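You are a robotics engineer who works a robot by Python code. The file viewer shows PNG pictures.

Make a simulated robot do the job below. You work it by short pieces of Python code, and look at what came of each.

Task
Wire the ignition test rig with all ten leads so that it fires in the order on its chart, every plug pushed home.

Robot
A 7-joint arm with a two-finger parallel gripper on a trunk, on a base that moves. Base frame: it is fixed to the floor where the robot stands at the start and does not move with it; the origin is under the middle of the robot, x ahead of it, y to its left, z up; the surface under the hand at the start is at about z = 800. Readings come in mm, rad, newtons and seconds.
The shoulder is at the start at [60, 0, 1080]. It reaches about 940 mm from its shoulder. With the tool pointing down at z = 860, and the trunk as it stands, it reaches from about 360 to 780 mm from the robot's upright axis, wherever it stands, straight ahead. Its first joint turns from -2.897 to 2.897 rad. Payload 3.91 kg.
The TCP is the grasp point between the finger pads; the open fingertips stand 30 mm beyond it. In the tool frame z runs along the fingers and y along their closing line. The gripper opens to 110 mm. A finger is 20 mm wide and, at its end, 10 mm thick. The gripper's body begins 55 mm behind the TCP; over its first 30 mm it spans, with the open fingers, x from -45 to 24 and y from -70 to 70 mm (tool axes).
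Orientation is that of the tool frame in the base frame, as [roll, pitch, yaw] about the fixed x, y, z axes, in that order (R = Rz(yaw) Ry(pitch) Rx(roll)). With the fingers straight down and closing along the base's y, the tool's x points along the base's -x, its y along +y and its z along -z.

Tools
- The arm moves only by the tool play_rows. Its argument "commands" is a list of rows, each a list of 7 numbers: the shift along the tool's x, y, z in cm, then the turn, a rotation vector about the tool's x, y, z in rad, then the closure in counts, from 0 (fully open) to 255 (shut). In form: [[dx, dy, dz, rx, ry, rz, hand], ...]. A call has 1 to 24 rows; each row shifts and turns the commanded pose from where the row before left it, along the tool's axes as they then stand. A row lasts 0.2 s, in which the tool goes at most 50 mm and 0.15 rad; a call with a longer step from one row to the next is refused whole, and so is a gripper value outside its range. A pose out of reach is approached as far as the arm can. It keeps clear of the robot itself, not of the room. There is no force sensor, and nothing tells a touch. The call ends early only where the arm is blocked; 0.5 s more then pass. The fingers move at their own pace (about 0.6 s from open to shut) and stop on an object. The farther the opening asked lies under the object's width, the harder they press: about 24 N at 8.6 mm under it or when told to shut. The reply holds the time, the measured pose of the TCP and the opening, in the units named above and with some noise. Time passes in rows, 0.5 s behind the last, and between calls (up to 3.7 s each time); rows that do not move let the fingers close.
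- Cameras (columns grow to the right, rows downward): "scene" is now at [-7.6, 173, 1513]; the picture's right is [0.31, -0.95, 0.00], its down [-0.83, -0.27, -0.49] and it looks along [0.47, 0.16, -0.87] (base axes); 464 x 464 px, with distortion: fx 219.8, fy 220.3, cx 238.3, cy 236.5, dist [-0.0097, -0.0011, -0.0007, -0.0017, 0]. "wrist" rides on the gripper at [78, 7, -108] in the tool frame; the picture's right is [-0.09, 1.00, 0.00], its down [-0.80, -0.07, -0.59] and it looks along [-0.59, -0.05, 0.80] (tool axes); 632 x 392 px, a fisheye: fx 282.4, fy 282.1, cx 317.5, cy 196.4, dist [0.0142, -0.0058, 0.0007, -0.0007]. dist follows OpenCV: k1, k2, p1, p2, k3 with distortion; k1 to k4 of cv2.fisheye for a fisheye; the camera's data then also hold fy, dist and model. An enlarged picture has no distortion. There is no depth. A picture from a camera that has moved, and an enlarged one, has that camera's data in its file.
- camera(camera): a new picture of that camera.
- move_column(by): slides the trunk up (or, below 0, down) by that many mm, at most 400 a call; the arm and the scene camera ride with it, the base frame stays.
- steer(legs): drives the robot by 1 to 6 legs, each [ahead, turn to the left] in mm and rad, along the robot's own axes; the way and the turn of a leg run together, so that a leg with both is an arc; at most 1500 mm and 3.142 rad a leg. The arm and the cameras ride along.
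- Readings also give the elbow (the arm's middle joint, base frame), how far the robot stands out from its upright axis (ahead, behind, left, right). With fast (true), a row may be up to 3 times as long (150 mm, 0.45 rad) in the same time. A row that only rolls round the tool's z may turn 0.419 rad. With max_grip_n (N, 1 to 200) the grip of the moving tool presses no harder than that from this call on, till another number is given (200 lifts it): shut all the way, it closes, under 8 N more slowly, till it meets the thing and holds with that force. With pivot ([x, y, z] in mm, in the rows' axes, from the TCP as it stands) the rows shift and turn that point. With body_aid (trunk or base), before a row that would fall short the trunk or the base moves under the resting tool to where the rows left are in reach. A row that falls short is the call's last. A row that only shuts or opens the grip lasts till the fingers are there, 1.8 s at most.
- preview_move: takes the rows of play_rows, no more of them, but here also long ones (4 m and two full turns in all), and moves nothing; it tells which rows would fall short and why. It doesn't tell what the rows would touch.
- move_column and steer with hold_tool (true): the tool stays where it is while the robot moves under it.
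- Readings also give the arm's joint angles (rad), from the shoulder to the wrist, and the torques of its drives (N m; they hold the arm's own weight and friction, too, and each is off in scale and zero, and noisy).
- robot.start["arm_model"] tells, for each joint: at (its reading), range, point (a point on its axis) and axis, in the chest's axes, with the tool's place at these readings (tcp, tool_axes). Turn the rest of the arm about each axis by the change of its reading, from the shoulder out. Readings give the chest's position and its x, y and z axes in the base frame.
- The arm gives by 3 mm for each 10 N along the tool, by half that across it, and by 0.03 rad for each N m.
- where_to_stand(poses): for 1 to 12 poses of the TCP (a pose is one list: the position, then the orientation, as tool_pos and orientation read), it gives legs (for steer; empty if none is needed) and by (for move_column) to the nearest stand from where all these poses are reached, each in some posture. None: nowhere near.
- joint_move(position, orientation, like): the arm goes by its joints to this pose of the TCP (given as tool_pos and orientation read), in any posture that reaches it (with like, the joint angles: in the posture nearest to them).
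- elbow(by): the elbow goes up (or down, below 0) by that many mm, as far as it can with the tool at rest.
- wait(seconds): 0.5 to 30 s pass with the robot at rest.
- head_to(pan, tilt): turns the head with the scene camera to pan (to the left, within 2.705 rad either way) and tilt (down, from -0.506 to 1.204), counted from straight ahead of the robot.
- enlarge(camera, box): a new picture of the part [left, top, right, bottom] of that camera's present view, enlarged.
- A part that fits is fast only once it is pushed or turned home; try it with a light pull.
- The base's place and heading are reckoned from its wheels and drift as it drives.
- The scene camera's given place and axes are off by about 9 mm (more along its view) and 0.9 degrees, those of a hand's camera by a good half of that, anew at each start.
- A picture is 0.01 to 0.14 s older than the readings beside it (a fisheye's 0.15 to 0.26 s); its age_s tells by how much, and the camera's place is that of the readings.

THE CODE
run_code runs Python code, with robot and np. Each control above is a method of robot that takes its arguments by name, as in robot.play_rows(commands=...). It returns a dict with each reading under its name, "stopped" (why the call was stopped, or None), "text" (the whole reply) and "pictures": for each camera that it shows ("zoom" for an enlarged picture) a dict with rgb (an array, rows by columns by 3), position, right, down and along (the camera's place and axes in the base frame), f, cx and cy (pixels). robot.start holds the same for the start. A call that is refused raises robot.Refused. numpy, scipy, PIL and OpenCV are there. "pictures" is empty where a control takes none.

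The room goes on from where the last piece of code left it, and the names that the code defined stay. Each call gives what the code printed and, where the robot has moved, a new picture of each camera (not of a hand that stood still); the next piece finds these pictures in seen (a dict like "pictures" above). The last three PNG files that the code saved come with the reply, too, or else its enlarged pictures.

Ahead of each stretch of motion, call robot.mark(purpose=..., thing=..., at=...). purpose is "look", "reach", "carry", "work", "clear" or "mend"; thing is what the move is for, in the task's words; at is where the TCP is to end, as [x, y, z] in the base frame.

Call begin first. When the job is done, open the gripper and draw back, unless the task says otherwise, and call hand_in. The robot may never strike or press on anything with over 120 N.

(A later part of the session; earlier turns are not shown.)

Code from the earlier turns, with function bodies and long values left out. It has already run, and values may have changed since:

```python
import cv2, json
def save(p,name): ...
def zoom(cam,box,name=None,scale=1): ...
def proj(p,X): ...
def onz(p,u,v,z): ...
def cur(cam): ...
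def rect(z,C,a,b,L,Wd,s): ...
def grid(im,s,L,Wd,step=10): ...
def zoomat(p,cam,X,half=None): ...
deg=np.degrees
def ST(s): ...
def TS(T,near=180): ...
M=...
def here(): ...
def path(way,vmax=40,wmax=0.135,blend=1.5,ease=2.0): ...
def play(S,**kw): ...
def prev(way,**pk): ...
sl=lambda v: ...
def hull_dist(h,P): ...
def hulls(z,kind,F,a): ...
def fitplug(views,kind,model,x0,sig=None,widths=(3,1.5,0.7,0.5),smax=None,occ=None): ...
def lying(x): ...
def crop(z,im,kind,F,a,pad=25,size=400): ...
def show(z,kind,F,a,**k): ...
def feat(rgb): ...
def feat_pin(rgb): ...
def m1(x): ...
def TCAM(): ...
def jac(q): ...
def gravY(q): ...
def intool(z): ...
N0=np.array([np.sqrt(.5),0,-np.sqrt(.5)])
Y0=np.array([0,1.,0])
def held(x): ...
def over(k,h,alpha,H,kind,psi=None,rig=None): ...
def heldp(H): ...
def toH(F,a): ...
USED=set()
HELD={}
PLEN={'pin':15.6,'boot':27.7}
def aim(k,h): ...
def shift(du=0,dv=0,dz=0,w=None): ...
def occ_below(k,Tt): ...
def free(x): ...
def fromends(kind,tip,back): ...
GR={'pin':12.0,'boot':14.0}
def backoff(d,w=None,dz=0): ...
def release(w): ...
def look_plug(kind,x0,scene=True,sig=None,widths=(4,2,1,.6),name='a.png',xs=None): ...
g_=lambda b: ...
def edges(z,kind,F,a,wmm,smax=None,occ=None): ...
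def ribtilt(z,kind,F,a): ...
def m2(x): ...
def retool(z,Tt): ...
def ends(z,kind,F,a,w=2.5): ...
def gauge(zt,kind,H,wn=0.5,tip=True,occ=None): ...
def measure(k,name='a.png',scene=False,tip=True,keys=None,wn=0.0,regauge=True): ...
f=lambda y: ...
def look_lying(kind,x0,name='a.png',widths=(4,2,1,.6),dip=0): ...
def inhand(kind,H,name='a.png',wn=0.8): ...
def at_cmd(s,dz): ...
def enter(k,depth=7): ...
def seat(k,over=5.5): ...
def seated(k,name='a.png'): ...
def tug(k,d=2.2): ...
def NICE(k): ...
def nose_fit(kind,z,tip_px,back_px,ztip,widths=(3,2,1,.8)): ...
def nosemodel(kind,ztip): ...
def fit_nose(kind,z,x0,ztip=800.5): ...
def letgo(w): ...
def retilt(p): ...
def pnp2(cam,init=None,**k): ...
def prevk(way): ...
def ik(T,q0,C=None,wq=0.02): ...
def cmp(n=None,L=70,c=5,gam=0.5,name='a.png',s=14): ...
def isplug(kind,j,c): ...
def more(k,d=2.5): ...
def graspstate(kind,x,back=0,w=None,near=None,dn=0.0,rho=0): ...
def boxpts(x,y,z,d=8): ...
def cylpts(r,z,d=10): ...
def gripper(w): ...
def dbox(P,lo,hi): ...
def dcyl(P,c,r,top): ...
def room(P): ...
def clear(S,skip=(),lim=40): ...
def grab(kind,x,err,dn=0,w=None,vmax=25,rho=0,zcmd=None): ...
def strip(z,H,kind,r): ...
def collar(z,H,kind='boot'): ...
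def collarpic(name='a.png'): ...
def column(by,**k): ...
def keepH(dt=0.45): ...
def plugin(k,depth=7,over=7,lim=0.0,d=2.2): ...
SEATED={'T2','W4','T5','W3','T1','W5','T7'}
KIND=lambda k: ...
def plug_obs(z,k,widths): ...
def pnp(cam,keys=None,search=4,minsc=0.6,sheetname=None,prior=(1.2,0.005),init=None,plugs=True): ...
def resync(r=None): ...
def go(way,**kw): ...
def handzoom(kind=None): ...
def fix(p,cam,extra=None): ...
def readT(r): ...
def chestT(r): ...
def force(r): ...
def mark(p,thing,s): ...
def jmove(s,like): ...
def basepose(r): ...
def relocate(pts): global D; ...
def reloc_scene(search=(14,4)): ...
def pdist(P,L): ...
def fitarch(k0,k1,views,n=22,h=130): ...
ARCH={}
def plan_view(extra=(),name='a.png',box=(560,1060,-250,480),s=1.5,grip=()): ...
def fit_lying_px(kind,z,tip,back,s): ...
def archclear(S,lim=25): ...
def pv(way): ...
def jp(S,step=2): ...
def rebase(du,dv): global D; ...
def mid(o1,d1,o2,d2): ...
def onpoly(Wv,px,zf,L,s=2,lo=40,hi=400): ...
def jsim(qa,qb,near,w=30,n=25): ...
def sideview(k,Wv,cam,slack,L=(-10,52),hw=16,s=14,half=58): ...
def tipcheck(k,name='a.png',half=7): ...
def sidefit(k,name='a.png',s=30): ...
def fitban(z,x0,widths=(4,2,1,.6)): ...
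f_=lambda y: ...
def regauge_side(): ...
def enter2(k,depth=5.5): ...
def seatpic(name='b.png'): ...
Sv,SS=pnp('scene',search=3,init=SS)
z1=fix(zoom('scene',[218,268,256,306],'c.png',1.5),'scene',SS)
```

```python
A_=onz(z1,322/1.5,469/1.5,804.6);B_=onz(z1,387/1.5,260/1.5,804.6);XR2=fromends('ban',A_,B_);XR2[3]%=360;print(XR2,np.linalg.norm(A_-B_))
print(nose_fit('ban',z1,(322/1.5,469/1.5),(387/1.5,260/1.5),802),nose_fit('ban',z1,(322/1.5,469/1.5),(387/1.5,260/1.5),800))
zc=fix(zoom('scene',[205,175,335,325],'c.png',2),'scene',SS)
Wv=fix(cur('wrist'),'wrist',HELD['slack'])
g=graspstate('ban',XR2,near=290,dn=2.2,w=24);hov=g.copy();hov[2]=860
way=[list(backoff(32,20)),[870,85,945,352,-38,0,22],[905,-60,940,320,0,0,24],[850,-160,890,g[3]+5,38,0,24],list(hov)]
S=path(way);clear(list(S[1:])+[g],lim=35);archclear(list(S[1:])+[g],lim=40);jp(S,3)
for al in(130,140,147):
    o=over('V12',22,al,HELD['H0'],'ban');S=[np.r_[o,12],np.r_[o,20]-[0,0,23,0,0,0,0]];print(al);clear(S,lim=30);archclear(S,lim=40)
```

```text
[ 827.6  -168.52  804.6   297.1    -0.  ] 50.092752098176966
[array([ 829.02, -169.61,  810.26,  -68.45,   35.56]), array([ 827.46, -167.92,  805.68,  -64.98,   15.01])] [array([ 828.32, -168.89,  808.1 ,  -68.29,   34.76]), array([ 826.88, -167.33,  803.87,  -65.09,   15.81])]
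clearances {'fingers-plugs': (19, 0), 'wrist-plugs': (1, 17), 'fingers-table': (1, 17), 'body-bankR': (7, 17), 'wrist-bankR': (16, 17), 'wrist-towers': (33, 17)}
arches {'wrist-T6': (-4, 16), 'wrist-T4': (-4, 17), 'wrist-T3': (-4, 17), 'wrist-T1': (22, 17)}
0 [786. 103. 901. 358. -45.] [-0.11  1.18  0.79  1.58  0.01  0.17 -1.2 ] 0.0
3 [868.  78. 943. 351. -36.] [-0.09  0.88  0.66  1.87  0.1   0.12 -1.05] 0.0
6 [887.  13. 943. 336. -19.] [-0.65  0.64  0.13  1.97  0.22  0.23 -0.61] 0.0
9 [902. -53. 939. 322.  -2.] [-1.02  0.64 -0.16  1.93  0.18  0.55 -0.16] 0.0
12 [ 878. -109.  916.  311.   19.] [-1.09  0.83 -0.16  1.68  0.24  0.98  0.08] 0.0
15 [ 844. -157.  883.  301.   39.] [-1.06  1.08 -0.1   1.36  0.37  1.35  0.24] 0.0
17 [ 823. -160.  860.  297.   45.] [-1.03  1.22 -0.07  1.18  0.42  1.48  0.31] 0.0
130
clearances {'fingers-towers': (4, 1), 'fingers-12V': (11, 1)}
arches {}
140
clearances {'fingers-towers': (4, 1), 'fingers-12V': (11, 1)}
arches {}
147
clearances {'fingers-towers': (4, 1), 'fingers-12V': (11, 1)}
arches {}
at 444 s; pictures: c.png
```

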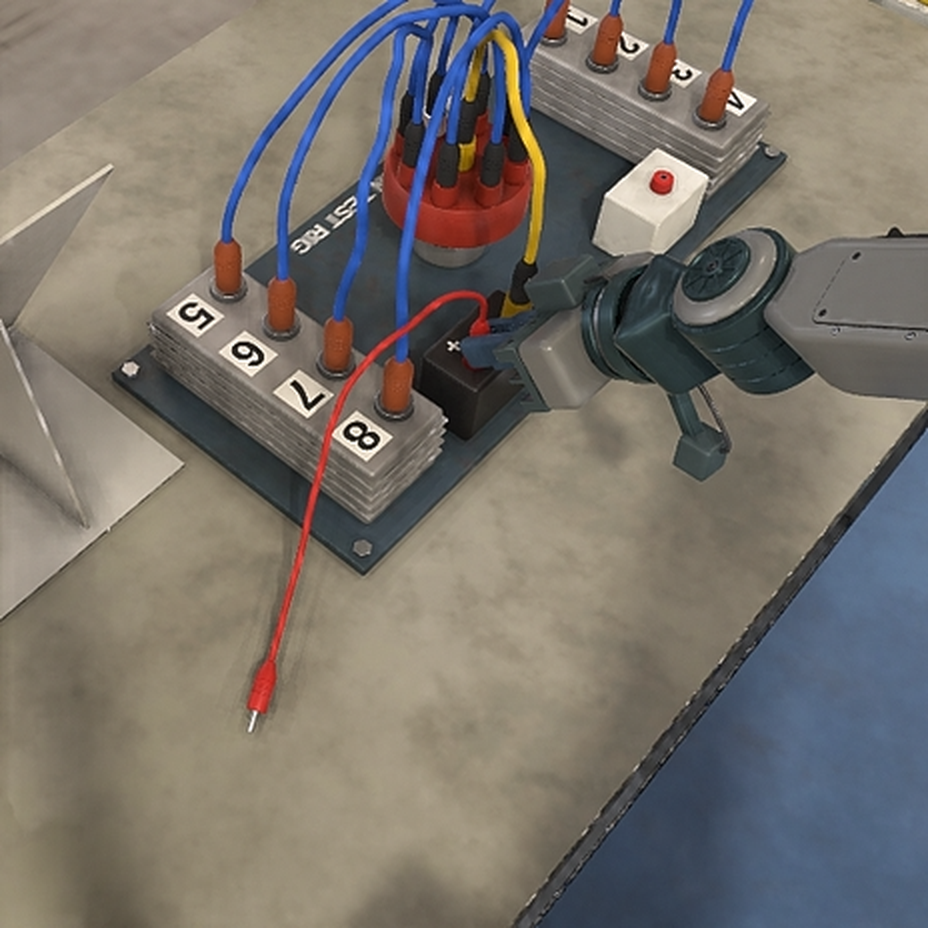

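```python
cands=[np.array([827.2,-167.6,804.7,295,15.4]),np.array([828.2,-168.8,807.6,291.7,35])]
ims=[]
for X in cands:
    print(ribtilt(z1,'ban',*free(X)));F,a=free(X);v=z1['position']-F;e=np.cross(a,v);e/=np.linalg.norm(e);ims.append(rect(z1,F-8*a,a,e,56,18,18))
    for ex in(0,10,15):
        g=graspstate('ban',X+[0,0,0,0,ex],near=290,dn=1.0,w=24);hv=graspstate('ban',X+[0,0,0,0,ex],near=290,dn=1.0,w=24);hv[2]+=50;print(ex,g);clear([g,hv],lim=50);archclear([g,hv],lim=60)
save(np.vstack(ims),'a.png')
```

```text
(np.float64(-6.0), 0.82)
0 [ 823.24 -159.1   808.32  295.     29.6     0.     24.  ]
clearances {'fingers-table': (5, 0), 'body-bankR': (37, 0)}
arches {'wrist-T6': (37, 0), 'wrist-T3': (45, 0)}
10 [ 823.56 -159.8   809.89  295.     19.6     0.     24.  ]
clearances {'fingers-table': (8, 0)}
arches {}
15 [ 823.77 -160.24  810.62  295.     14.6     0.     24.  ]
clearances {'fingers-table': (9, 0)}
arches {}
(np.float64(13.5), 0.78)
0 [ 825.38 -161.72  814.15  291.7    10.      0.     24.  ]
clearances {'fingers-table': (14, 0)}
arches {}
10 [ 825.85 -162.89  815.38  291.7    -0.      0.     24.  ]
clearances {'fingers-table': (17, 0)}
arches {}
15 [ 826.11 -163.54  815.9   291.7    -5.      0.     24.  ]
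clearances {'fingers-table': (16, 0)}
arches {}
at 444 s; pictures: a.png
```

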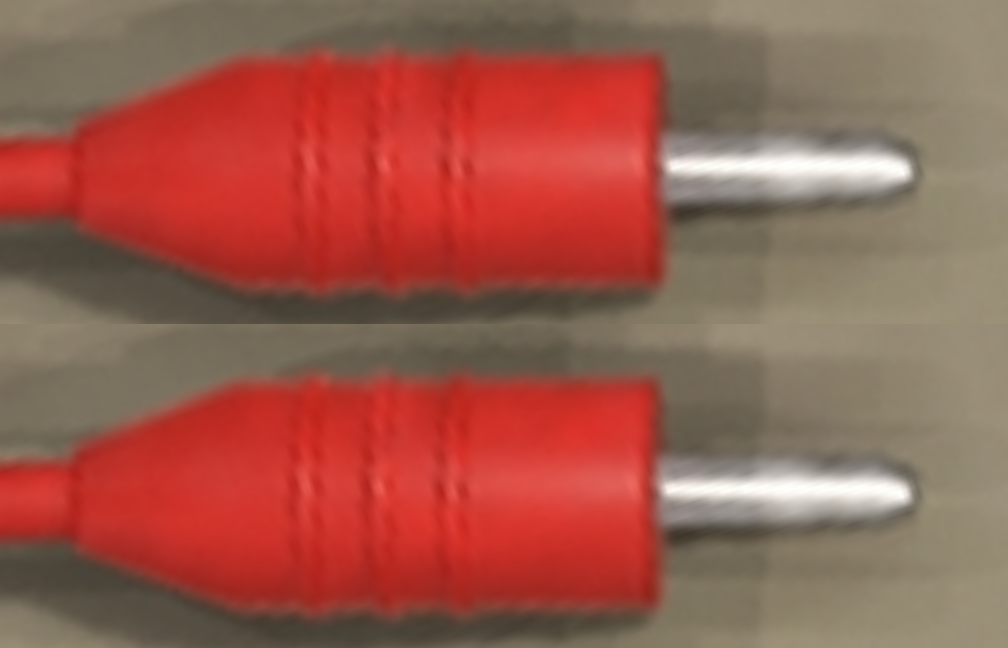

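```python
XR2=np.array([827.3,-167.8,804.4,294,21.])
g=graspstate('ban',XR2,near=290,dn=0.5,w=24);hv=graspstate('ban',XR2,back=45,near=290,dn=0.5,w=26);print(g,hv)
ARCH[('Rf','x')]=np.array([(780,105,911),(780,98,940),(778,70,950),(774,25,935),(775,-30,895),(795,-90,848),(815,-141,816)],float)
way=[[870,85,945,352,-38,0,22],[900,-60,935,320,-2,0,24],[850,-140,880,298,20,0,26],list(hv)]
ov=over('V12',22,144,HELD['H0'],'ban')
carry=[[828,-160,835,294,20],[900,-80,900,300,-10],[930,110,930,312,-38],[860,280,925,322,-45],list(ov)]
print(pv([backoff(32)]+way+[g]+carry)['text'])
mark('clear','red plug in the + socket',backoff(32))
HELD['d']=4.5;letgo(24)
measure('CP',regauge=False,name=None);Wv=fix(cur('wrist'),'wrist',HELD['slack'])
im,z=sideview('CP',Wv,'wrist',HELD['slack'],L=(-12,36),hw=14,s=18,half=30);save(im,'a.png')
S=path([list(backoff(32))]+way);clear(list(S[1:])+[g],lim=35);archclear(list(S[1:])+[g],lim=40)
```

```text
[ 823.58 -159.44  808.45  294.     24.      0.     24.  ] [ 816.13 -142.71  849.56  294.     24.      0.     26.  ]
every row is in reach
rows 2 cmd [778.96 103.96 890.3  358.   -45.05  -0.31] meas-cmd [ 0.7  -0.46 -0.24  0.09 -0.16  0.05] w 24.4 q [-0.13  1.22  0.79  1.54  0.    0.17 -1.21] chest z 1164.7
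pnp wrist ['t2', 't4', 'w1', 'w2', 'w8', 'cy'] med 0.18 max 0.34 slack [-0.87 -1.93 -1.14] [ 8.32  1.74 -5.67]
tool-cmd [ 1.63  1.05 -2.74  0.36  0.26  0.26] 
tip-sock [ -1.44   0.22 -14.65] face-sock [-1.49  0.15 -0.45] lean deg [0.21 0.29] F [ 0.   -0.06 -0.36]
CP elev deg 15.312784593024787
clearances {'fingers-plugs': (17, 0), 'fingers-table': (6, 16)}
arches {'fingers-TC': (38, 0), 'fingers-Rf': (9, 16), 'body-Rf': (14, 16), 'wrist-Rf': (33, 16)}
at 444 s; pictures: scene, wrist, a.png
```

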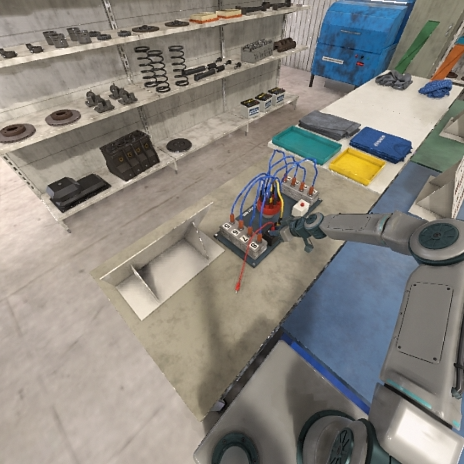

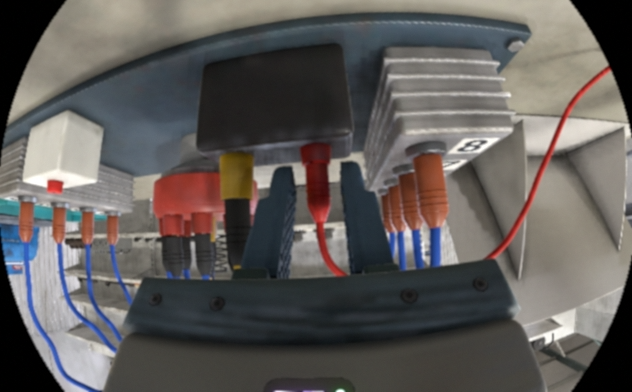

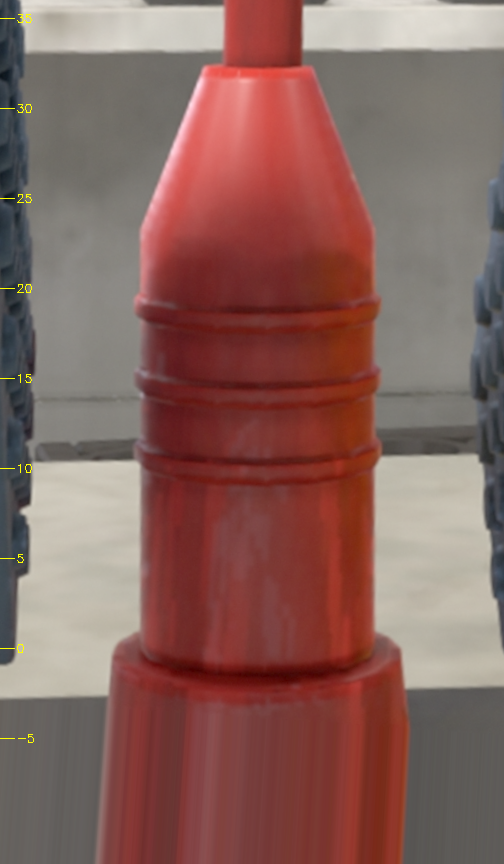

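```python
mark('reach','free plug of the red lead',g)
r=go([list(backoff(32))]+way,vmax=38,wmax=0.135)
x,err=look_plug('ban',XR2,scene=False,sig=[8,8,1.0,5,1.0],widths=(6,4,2,1,.6))
Wv=fix(cur('wrist'),'wrist');F,a=free(x);z=fix(zoomat(Wv,'wrist',F-8*a,44),'wrist');print(ribtilt(z,'ban',F,a),ends(z,'ban',F,a))
```

```text
rows 17 cmd [ 816.13 -142.71  849.56  294.     24.      0.  ] meas-cmd [ 1.06 -0.12 -1.18 -0.2  -0.05 -0.19] w 26.0 q [-1.16  1.05 -0.21  1.46  0.49  1.05  0.28] chest z 1162.7
plug [ 824.93 -166.72  803.97  294.44   21.26] (185, 0.08953064634527146, 0.7945945945945946) tool-cmd [ 1.11 -0.74 -0.29 -0.2  -0.09 -0.14]
(np.float64(1.0), 0.92) (np.float64(0.003166011571866481), np.float64(-0.4934129333496243))
at 448 s; pictures: scene, wrist, a.png
```

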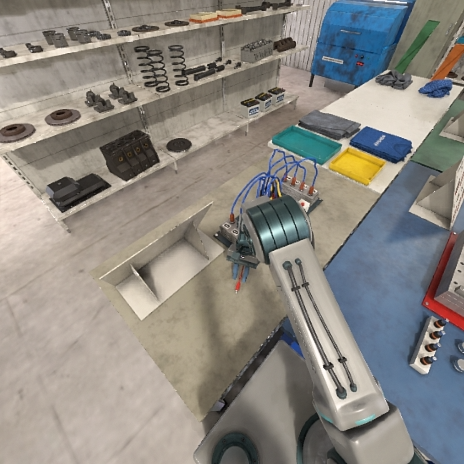

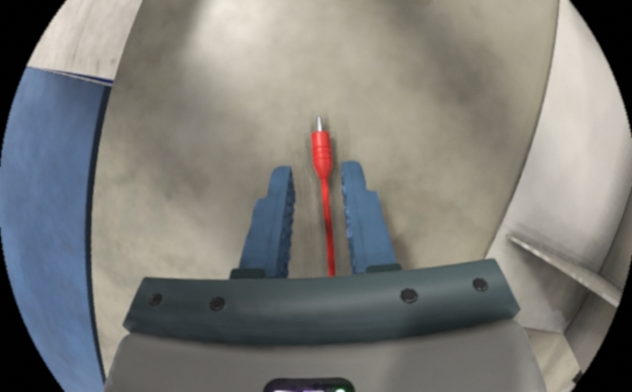

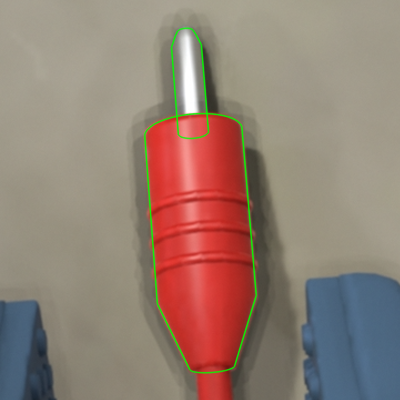

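```python
ZT_RED0=HELD['zt0'];H_RED0=HELD['H0'].copy()
x[2]=804.3;x[4]=20.7;GR['ban']=10.5
r=grab('ban',x,err*[.8,.8,1,0,0,0],dn=-0.5,w=23,vmax=20)
HELD.clear();HELD['kind']='ban';zt=handzoom();Tr=readT(r)
# depth from the table: the face's centre lies 804.5 high in the arm's readings
def Hfit(n0,p0):
    y,q=fitplug([zt],'ban',lambda y:held([y[0],y[1],n0,p0,y[2]]),[10.5,0,0],widths=(3,2,1,.6));return np.array([y[0],y[1],n0,p0,y[2]]),q
for n0 in(-1,0,1,2):
    H,q=Hfit(n0,0);F,a=held(H);Fw=Tr[:3,:3]@F+Tr[:3,3];print(H,q,'ends',ends(zt,'ban',F,a),'face z %.2f'%Fw[2],'dip %.1f'%deg(np.arcsin(-(Tr[:3,:3]@a)[2])),ribtilt(zt,'ban',F,a))
print('first plug',ribtilt(ZT_RED0,'ban',*held(H_RED0)))
H,q=Hfit(0.5,0);HELD.update(H=H,H0=H.copy(),zt0=zt);save(show(zt,'ban',*held(H),size=600),'a.png')
```

```text
rows 6 cmd [ 819.91 -157.03  807.84  294.44   24.3     0.  ] meas-cmd [-0.78  0.55 -1.34  0.01 -0.29 -0.14] w 11.6 q [-1.16  1.12 -0.18  1.46  0.5   0.98  0.27] chest z 1162.7
F [ 1.61 -1.11 -0.68]
[12.84 -0.23 -1.    0.    0.36] (189, 0.16462145982054904, 0.5396825396825397) ends (np.float64(0.09246243834493718), np.float64(-0.5196371281147151)) face z 800.96 dip 21.0 (np.float64(2.75), 0.87)
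[12.51 -0.18  0.    0.    0.18] (189, 0.15394917437631256, 0.5608465608465608) ends (np.float64(0.016504637002927272), np.float64(-0.27764156460763656)) face z 802.01 dip 21.0 (np.float64(3.0), 0.85)
[12.2  -0.13  1.    0.    0.13] (189, 0.16428737328894477, 0.5555555555555556) ends (np.float64(-0.05965099334718525), np.float64(-0.06401301264764646)) face z 803.06 dip 21.0 (np.float64(2.0), 0.85)
[11.89 -0.1   2.    0.    0.25] (189, 0.2054086492097329, 0.49206349206349204) ends (np.float64(-0.14951357483865502), np.float64(0.14163289785383226)) face z 804.10 dip 21.0 (np.float64(1.5), 0.89)
first plug (np.float64(1.5), 0.87)
at 450 s; pictures: scene, wrist, a.png
```

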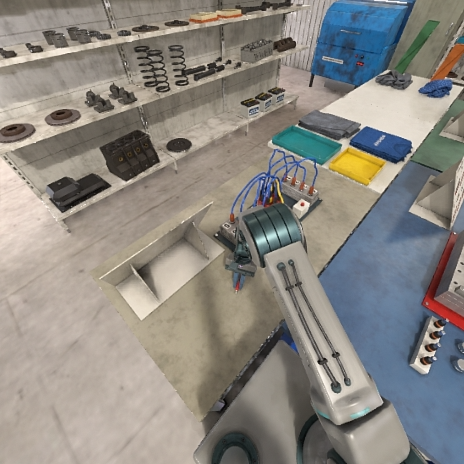

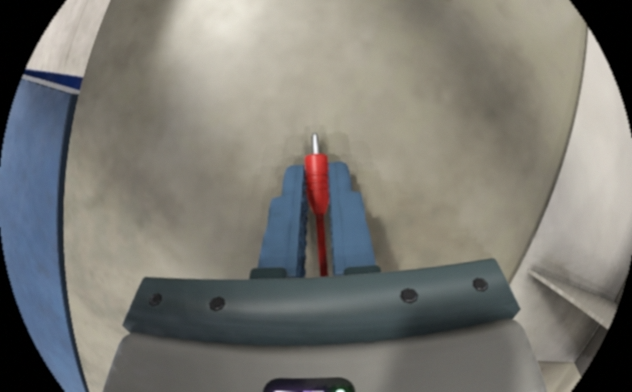

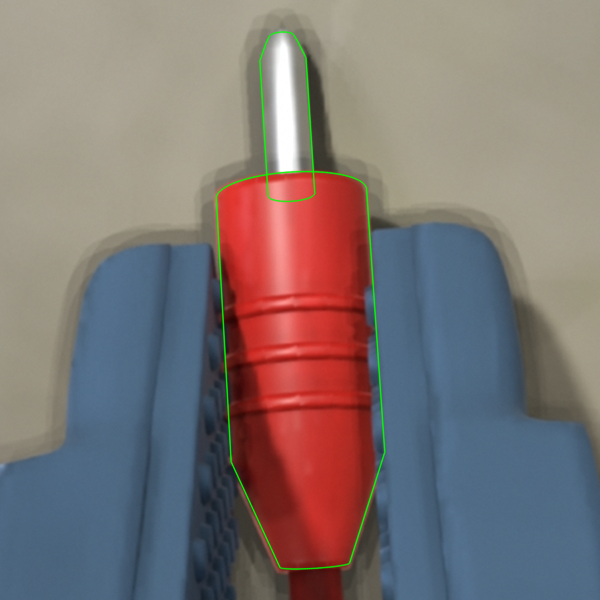

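```python
H,q=Hfit(2.25,0.3);print(H,q);HELD.update(H=H,H0=H.copy())
def own(z,H,s=24):
    F,a=held(H);e=np.cross(N0,a);e/=np.linalg.norm(e);return grid((255*(rect(z,F-8*a,a,e*np.sign(e@Y0),56,16,s)/255.)**0.6).astype(np.uint8),s,56,16,2)
save(np.vstack([own(ZT_RED0,H_RED0),own(zt,H)]),'a.png')
ov=over('V12',PLEN['ban']+8,144,HELD['H'],'ban');ov[:3]+=[-1.5,0,1.5];print(ov)
carry=[[826,-157,835,294,20],[895,-80,895,300,-10],[925,110,925,312,-38],[855,283,920,322,-45],list(ov)]
S=path(carry);S[:,6]=12;ARCH.pop(('Rf','x'),None);clear(S,lim=30);archclear(S,lim=40);jp(S,2);prev(carry)
```

```text
[11.84 -0.09  2.25  0.3   0.31] (189, 0.2277702547391537, 0.455026455026455)
[772.32 349.58 909.2  324.   -45.3    0.31]
clearances {'fingers-table': (13, 0), 'fingers-towers': (28, 18)}
arches {}
0 [ 822. -156.  816.  294.   23.] [-1.17  1.09 -0.19  1.5   0.49  0.96  0.27] 0.0
2 [ 847. -133.  853.  296.   11.] [-1.22  0.91 -0.25  1.73  0.46  0.72  0.22] 0.0
4 [881. -95. 883. 299.  -4.] [-1.23  0.76 -0.29  1.97  0.43  0.4   0.14] 0.0
6 [903. -32. 903. 303. -17.] [-1.09  0.69 -0.23  2.08  0.37  0.12 -0.  ] 0.0
8 [915.  48. 915. 308. -29.] [-0.78  0.69 -0.03  2.08  0.19 -0.13 -0.1 ] 0.0
10 [917. 126. 924. 313. -38.] [-0.49  0.76  0.15  1.98 -0.05 -0.25 -0.14] 0.0
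12 [889. 200. 922. 317. -42.] [-0.34  0.9   0.28  1.72 -0.19 -0.15 -0.18] 0.0
14 [857. 272. 920. 321. -44.] [-0.23  1.09  0.46  1.39 -0.3   0.02 -0.28] 0.0
16 [803. 325. 913. 323. -45.] [-0.3   1.3   0.55  0.96 -0.33  0.25 -0.37] 0.0
18 [772. 350. 909. 324. -45.] [-0.38  1.46  0.61  0.6  -0.32  0.44 -0.45] 0.0
19 every row is in reach
at 450 s; pictures: scene, wrist, a.png
```

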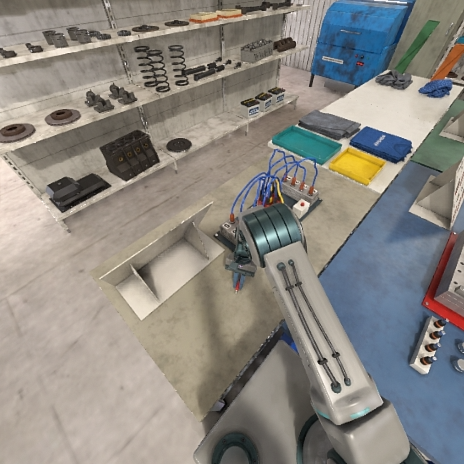

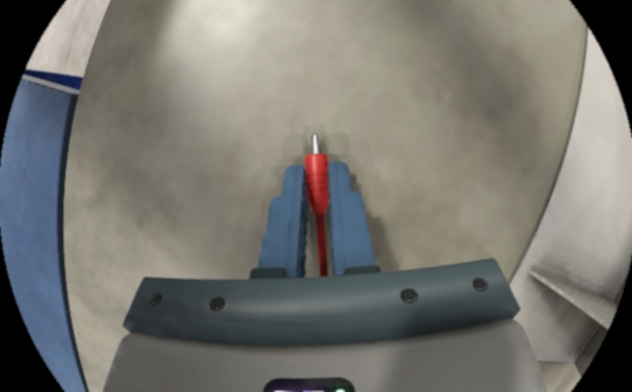

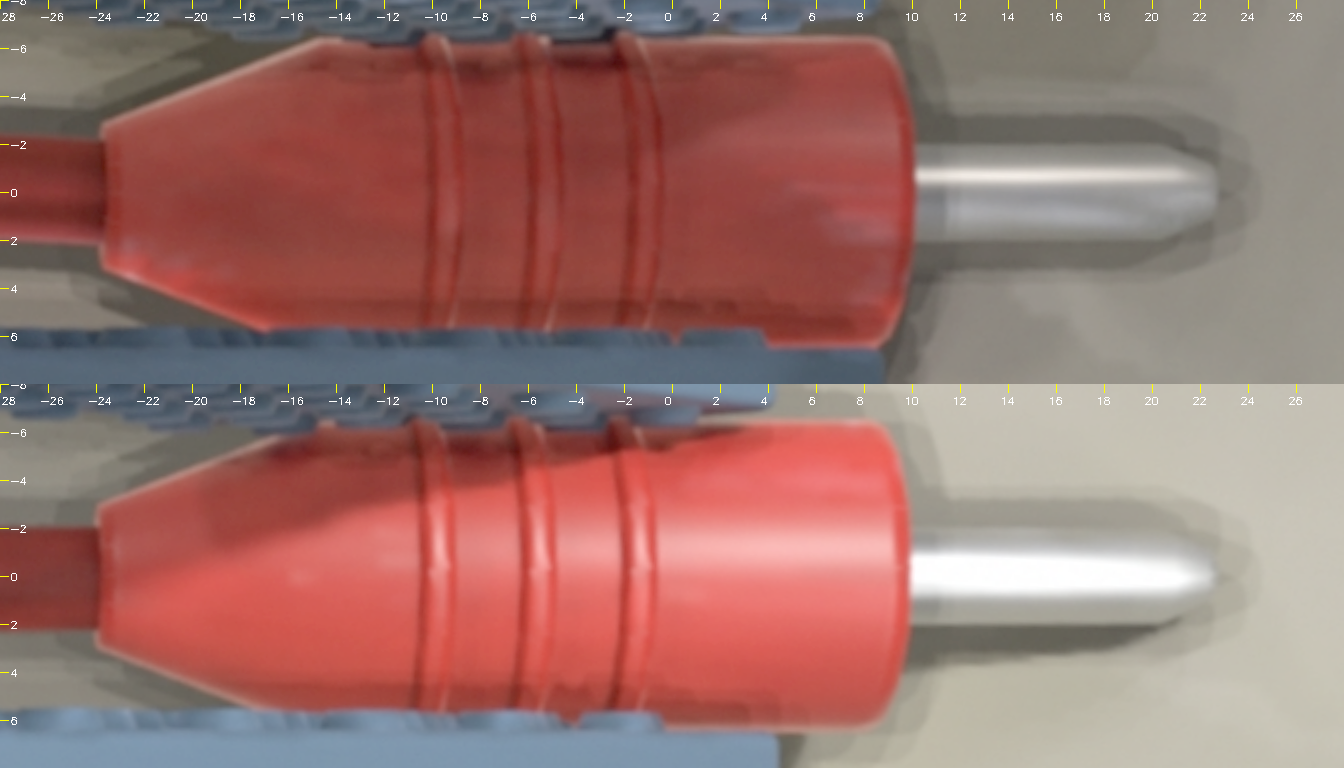

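```python
H=np.array([11.95,-0.09,1.9,0.3,0.2]);HELD.update(H=H,H0=H.copy());SEATED.add('CP')
ov=over('V12',PLEN['ban']+8,143,HELD['H'],'ban');ov[:3]+=[-1.5,0,2.5];carry[-1]=list(ov)
SEATED.discard('CP')   # no outline landmark is defined for the red plugs
mark('carry','free plug of the red lead to the 12 V socket',ov)
r=go(carry,vmax=38)
HELD.pop('slack',None)
off=measure('V12',regauge=False);cmp(name='b.png',L=60,c=4,s=17)
zc=zoom('scene',[235,165,335,275],'c.png',2)
```

```text
rows 20 cmd [772.63 349.42 910.31 323.   -45.3    0.2 ] meas-cmd [ 0.79  1.36 -1.08  0.05 -0.08 -0.1 ] w 11.6 q [-0.39  1.44  0.58  0.62 -0.3   0.42 -0.43] chest z 1162.7
pnp wrist ['t2', 't3', 't4', 'tc', 'w4', 'V12'] med 0.23 max 1.50 slack [-1.89  0.12  1.51] [7.23 6.58 1.65]
tool-cmd [ 1.44  2.67 -2.96  0.34  0.32 -0.18] 
tip-sock [0.01 2.53 7.55] face-sock [-0.02  2.61 21.75] lean deg [ 0.15 -0.33] F [-0.09 -0.15 -0.08]
at 455 s; pictures: scene, wrist, a.png, b.png, c.png
```

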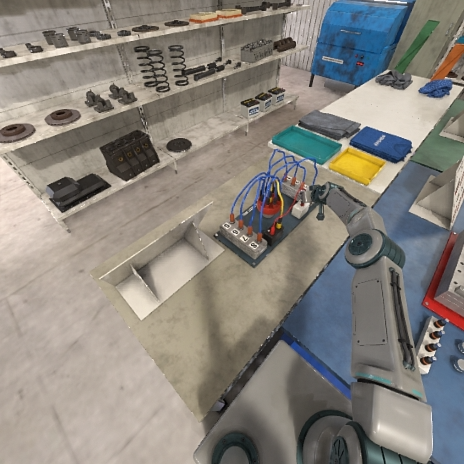

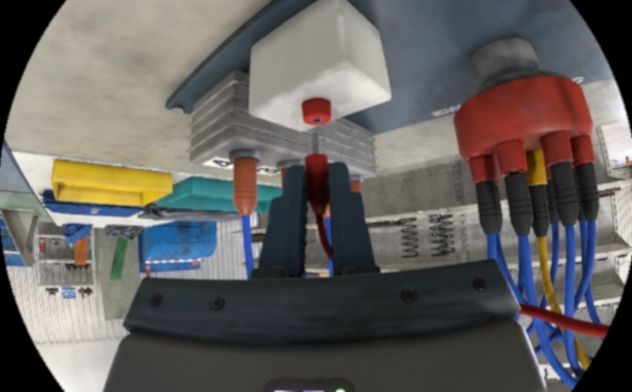

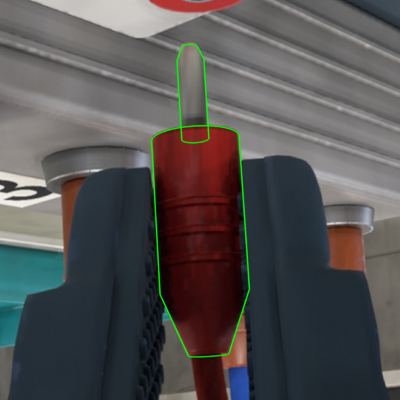

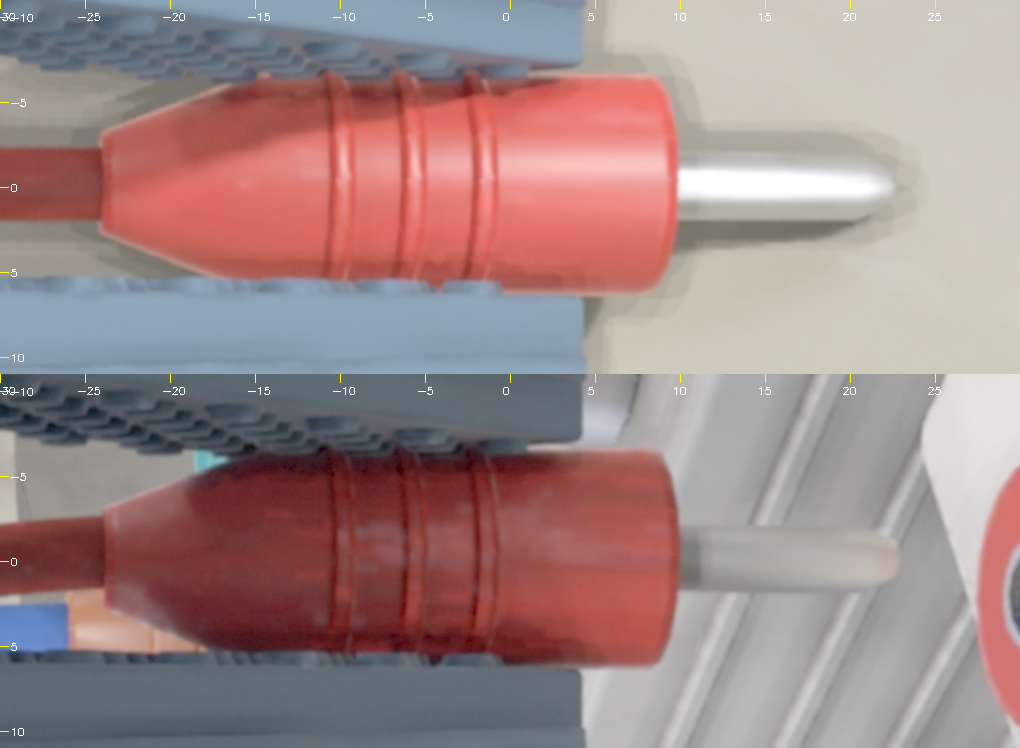

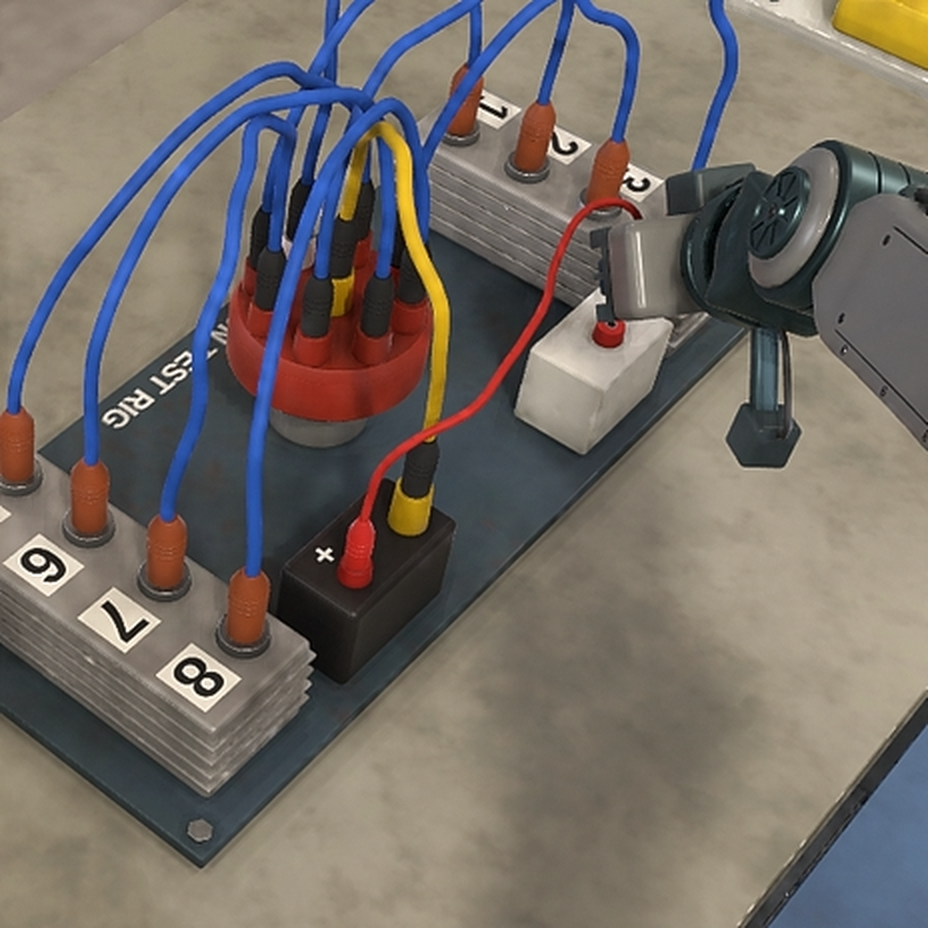

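```python
regauge_side();HELD['H'][0]+=0.12;HELD['H'][3]+=0.3
KEYS=['T2','T3','T4','T5','W4','V12']
off=measure('V12',regauge=False,name=None,keys=KEYS)
mark('work','push the red plug into the 12 V socket',at_cmd(aim('V12',0),-14.2))
r=play(np.array([at_cmd(aim('V12',5.0),0),at_cmd(aim('V12',2.5),0),at_cmd(aim('V12',1.0),0)]))
off=measure('V12',regauge=False,keys=KEYS)
Wv=fix(cur('wrist'),'wrist',HELD['slack']);im,z=sideview('V12',Wv,'wrist',HELD['slack'],L=(-14,24),hw=14,s=18,half=30);save(im,'b.png')
```

```text
[11.95 -0.07  1.9   0.3  -0.15] (169, 0.18077502983849783, 0.5207100591715976) (np.float64(0.20865453720090887), np.float64(-0.007082700729386424))
pnp wrist ['t2', 't4', 'w4', 'V12'] med 0.25 max 0.34 slack [-1.76  0.63  1.22] [9.81 6.03 1.06]
tool-cmd [ 1.65  2.46 -2.81  0.32  0.47 -0.15] 
tip-sock [0.39 2.29 7.59] face-sock [ 0.2   2.37 21.79] lean deg [ 0.74 -0.3 ] F [-0.09 -0.15 -0.08]
rows 3 cmd [772.59 347.   903.75 323.   -46.07  -0.  ] meas-cmd [ 0.39  0.99 -0.56  0.01  0.   -0.3 ] w 11.6 q [-0.37  1.45  0.59  0.65 -0.3   0.38 -0.44] chest z 1162.7
pnp wrist ['t2', 't4', 'w4', 'V12'] med 0.20 max 0.29 slack [-1.62 -0.27  1.14] [ 8.44  3.3  -1.47]
tool-cmd [ 2.08  2.99 -2.53  0.19  0.33 -0.29] 
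tip-sock [0.35 0.53 1.28] face-sock [ 0.39  0.53 15.48] lean deg [-0.19 -0.03] F [ 1.51 -1.5   0.83]
V12 elev deg 21.215636185740845
at 456 s; pictures: scene, wrist, a.png, b.png
```

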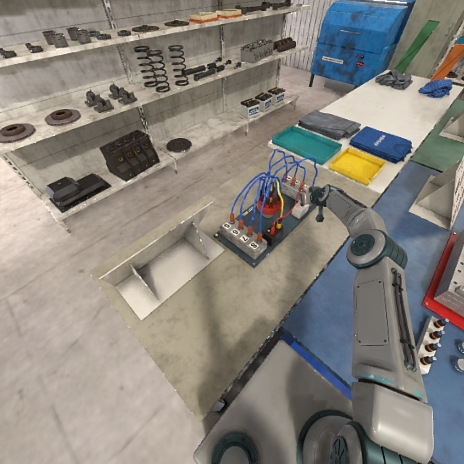

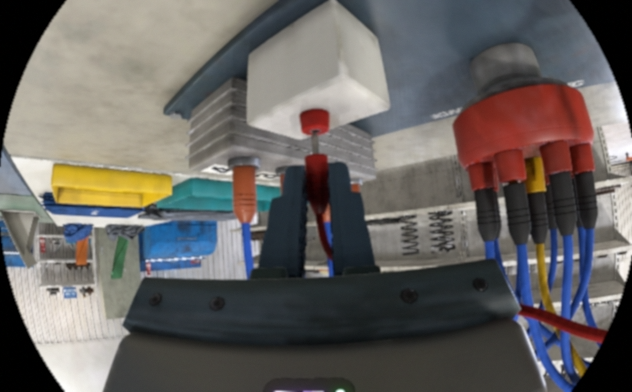

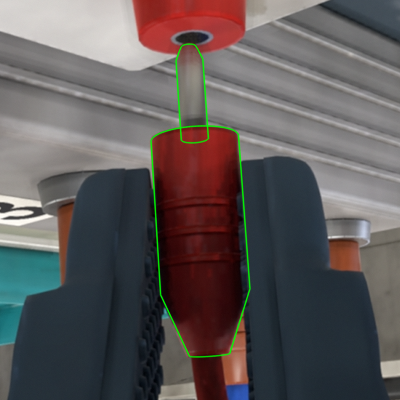

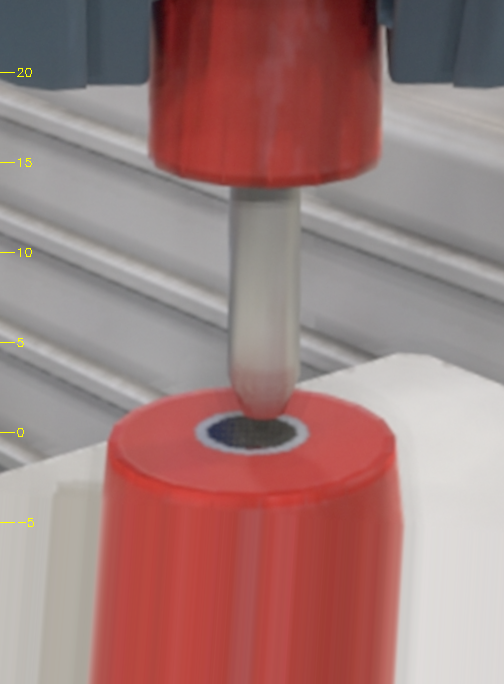

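```python
HELD['H'][2]-=0.35;HELD['H'][0]+=0.1
off=measure('V12',regauge=False,name=None,keys=KEYS)
s=aim('V12',0);HELD['s0']=s;HELD['free']=TS(HELD['Tt'],M['psi'])-here()
r=play(np.array([at_cmd(s,x_) for x_ in(0.8,-1.0,-3.5,-6.0)]));USED.add('V12')
off=measure('V12',regauge=False,keys=KEYS)
if off[2]<-2.2: print('gap',seat('V12',9))
else: print('did not enter')
```

```text
pnp wrist ['t2', 't4', 'w4', 'V12'] med 0.20 max 0.28 slack [-1.6  -0.2   1.12] [ 8.83  3.22 -1.56]
tool-cmd [ 2.1   2.98 -2.51  0.19  0.35 -0.29] 
tip-sock [0.09 0.72 1.2 ] face-sock [ 0.13  0.73 15.4 ] lean deg [-0.17 -0.04] F [ 1.51 -1.5   0.83]
rows 4 cmd [772.42 346.27 896.55 323.   -45.95   0.13] meas-cmd [ 0.93  1.73  1.   -0.13 -0.28  0.25] w 11.6 q [-0.38  1.45  0.58  0.66 -0.3   0.36 -0.43] chest z 1162.7
pnp wrist ['t2', 't4', 'w4'] med 0.16 max 0.19 slack [-0.53  0.53 -0.42] [ 3.06  1.83 -0.01]
tool-cmd [ 1.78  2.09  1.37 -0.04 -0.18  0.04] 
tip-sock [-0.43 -0.62 -2.13] face-sock [-0.37 -0.77 12.07] lean deg [-0.23  0.59] F [-1.82  3.38  1.45]
did not enter
at 457 s; pictures: scene, wrist, a.png
```

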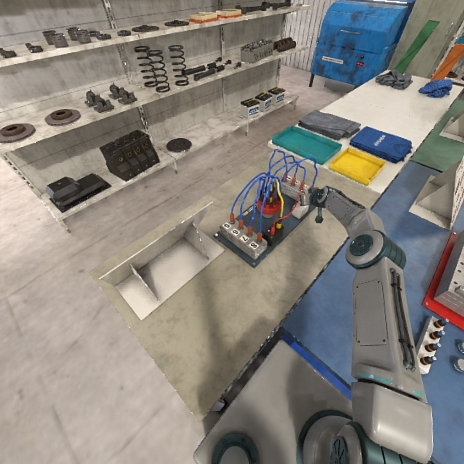

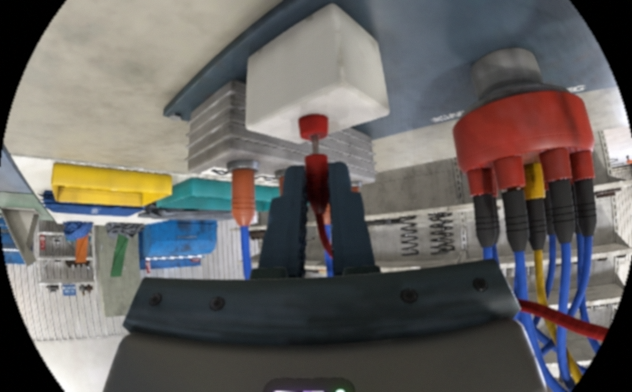

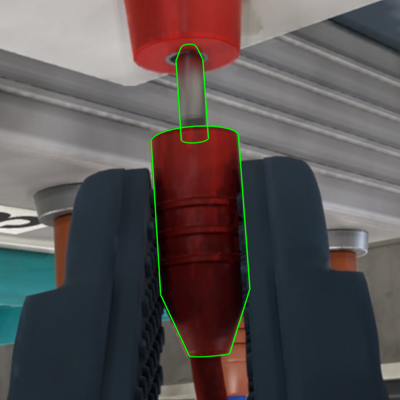

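```python
HELD['s0'][:2]+=[0.3,0.5]
print('gap',seat('V12',10));seatpic()
```

```text
rows 5 cmd [772.72 346.77 878.35 323.   -45.95   0.13] meas-cmd [-0.55  0.97  7.91 -0.12 -1.09  0.13] w 11.6 q [-0.38  1.48  0.59  0.64 -0.3   0.35 -0.45] chest z 1162.7
slip -0.54
pnp wrist ['t2', 't4', 't5', 'tc', 'w4'] med 0.19 max 0.54 slack [-4.1  -1.53  1.98] [ 7.01 12.81 -2.34]
tool-cmd [ 1.68  3.11  6.9   0.58 -0.76  0.12] 
tip-sock [ -0.4    1.09 -14.27] face-sock [-0.24  0.85 -0.07] lean deg [-0.66  0.99] F [ 0.33 -1.49 14.17]
gap -0.07150599096246424
at 458 s; pictures: scene, wrist, a.png, b.png
```

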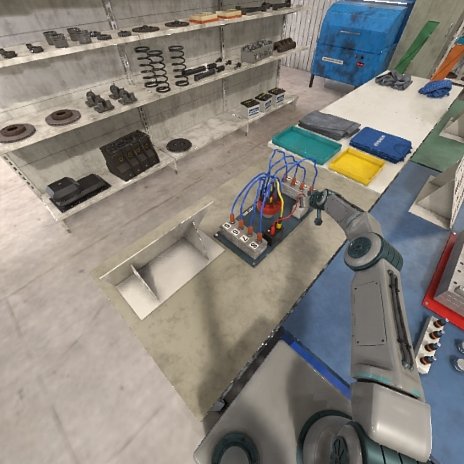

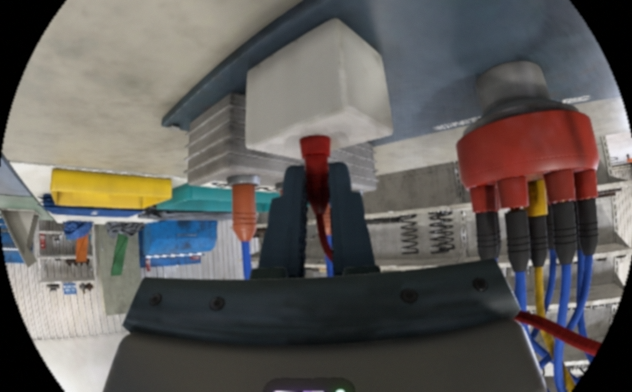

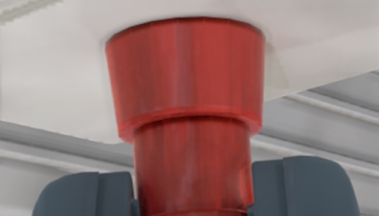

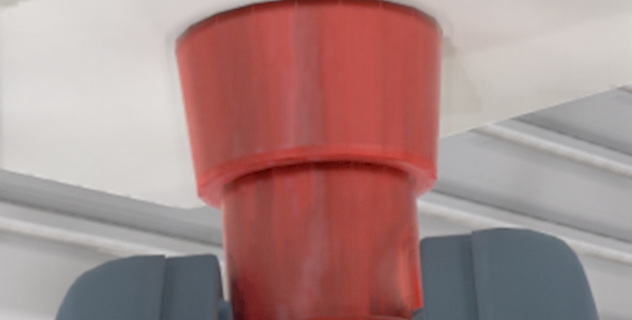

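```python
print('gap',more('V12',2.5));seatpic()
print('gap after pull',tug('V12',6.0));seatpic()
```

```text
rows 1 cmd [772.72 346.77 875.85 323.   -45.95   0.13] meas-cmd [-0.52  0.92 10.45  0.05 -1.2   0.13] w 11.6 q [-0.38  1.48  0.59  0.64 -0.3   0.35 -0.46] chest z 1162.7
slip -0.02
pnp wrist ['t2', 't3', 't4', 'w4'] med 0.46 max 1.86 slack [-5.96 -0.71  1.26] [ 8.8  22.62 -2.95]
tool-cmd [ 1.91  4.32  9.28  1.2  -0.84  0.12] 
tip-sock [ -0.19   2.33 -14.37] face-sock [-0.01  2.08 -0.17] lean deg [-0.73  1.03] F [-0.51 -1.76 16.47]
gap -0.1713249970190418
rows 2 cmd [772.72 346.77 893.64 323.   -45.95   0.13] meas-cmd [ 0.46  0.81 -6.64 -0.11  0.12  0.29] w 11.6 q [-0.39  1.46  0.57  0.64 -0.3   0.36 -0.43] chest z 1162.0
slip 0.11
pnp wrist ['t0', 't2', 'tc', 'w4'] med 0.43 max 1.05 slack [-10.82   0.79   0.88] [16.74 35.92 -6.07]
tool-cmd [ 2.58  5.08 -7.68  2.02  0.93  0.29] 
tip-sock [  1.18   2.7  -13.6 ] face-sock [0.98 2.67 0.59] lean deg [0.8  0.14] F [ 1.5   2.07 -5.7 ]
gap after pull 0.5938530951668781
at 459 s; pictures: scene, wrist, a.png, b.png
```

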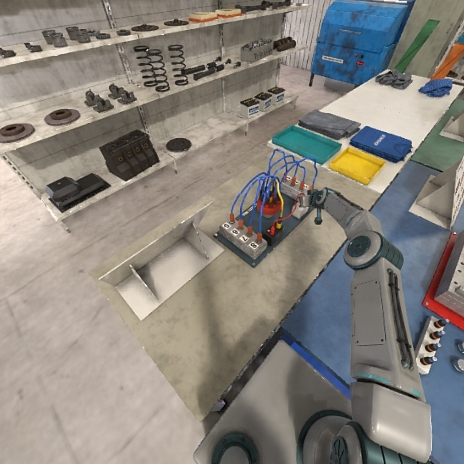

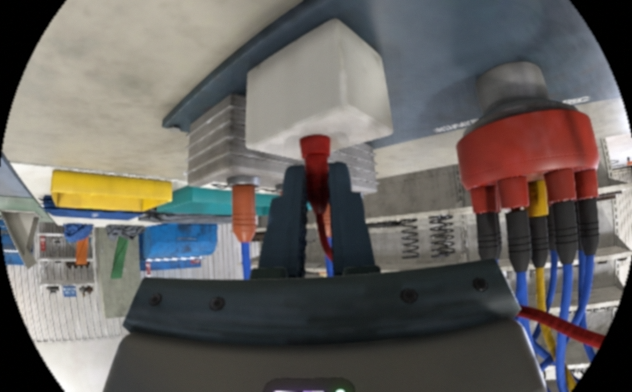

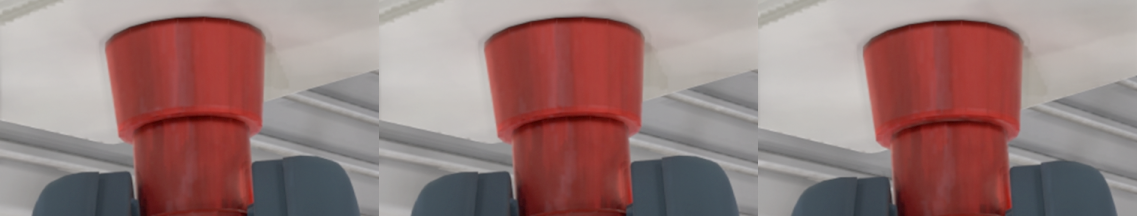

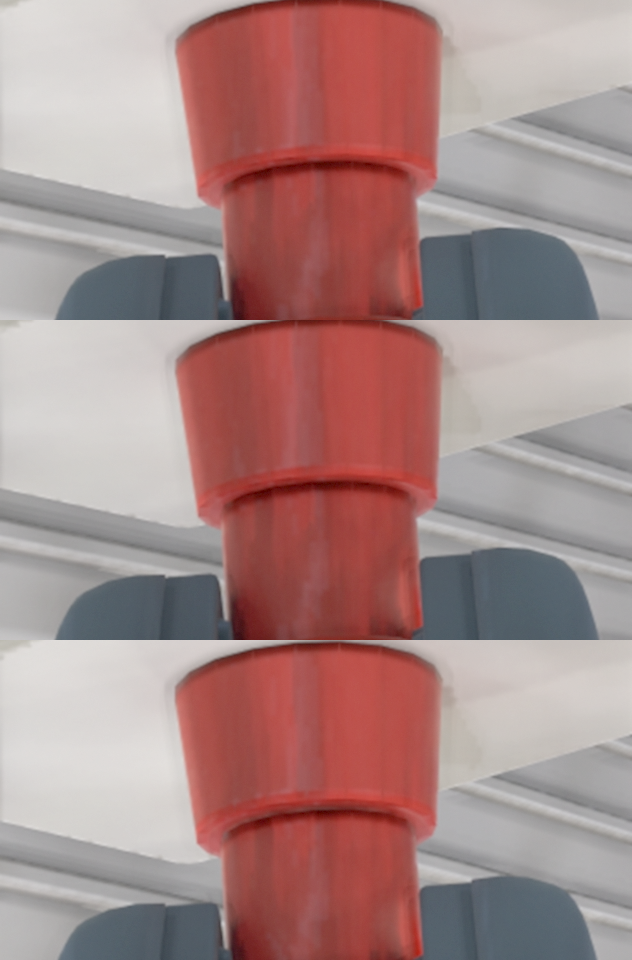

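```python
A,B=HELD['sp'][-2],HELD['sp'][-1]
def shiftof(box):
    l,t,r_,b_=box;res=cv2.matchTemplate(B[max(t-20,0):b_+20,l-20:r_+20].astype(np.float32),A[t:b_,l:r_].astype(np.float32),cv2.TM_CCOEFF_NORMED);i=np.unravel_index(res.argmax(),res.shape);return i[1]-20,i[0]-min(20,t),round(float(res.max()),3)
print('finger R',shiftof((440,215,600,290)),'collar corner L',shiftof((170,150,222,215)),'collar corner R',shiftof((418,150,460,200)),'collar base',shiftof((160,20,220,80)))
dy=shiftof((440,215,600,290))[1]
save(cv2.resize(np.vstack([A[120:240,180:460],B[120+dy:240+dy,180:460]]),None,fx=4,fy=4,interpolation=cv2.INTER_CUBIC),'a.png')
```

```text
finger R (np.int64(0), np.int64(8), 0.885) collar corner L (np.int64(-1), np.int64(8), 0.97) collar corner R (np.int64(-1), np.int64(7), 0.888) collar base (np.int64(-1), np.int64(6), 0.998)
at 459 s; pictures: a.png
```

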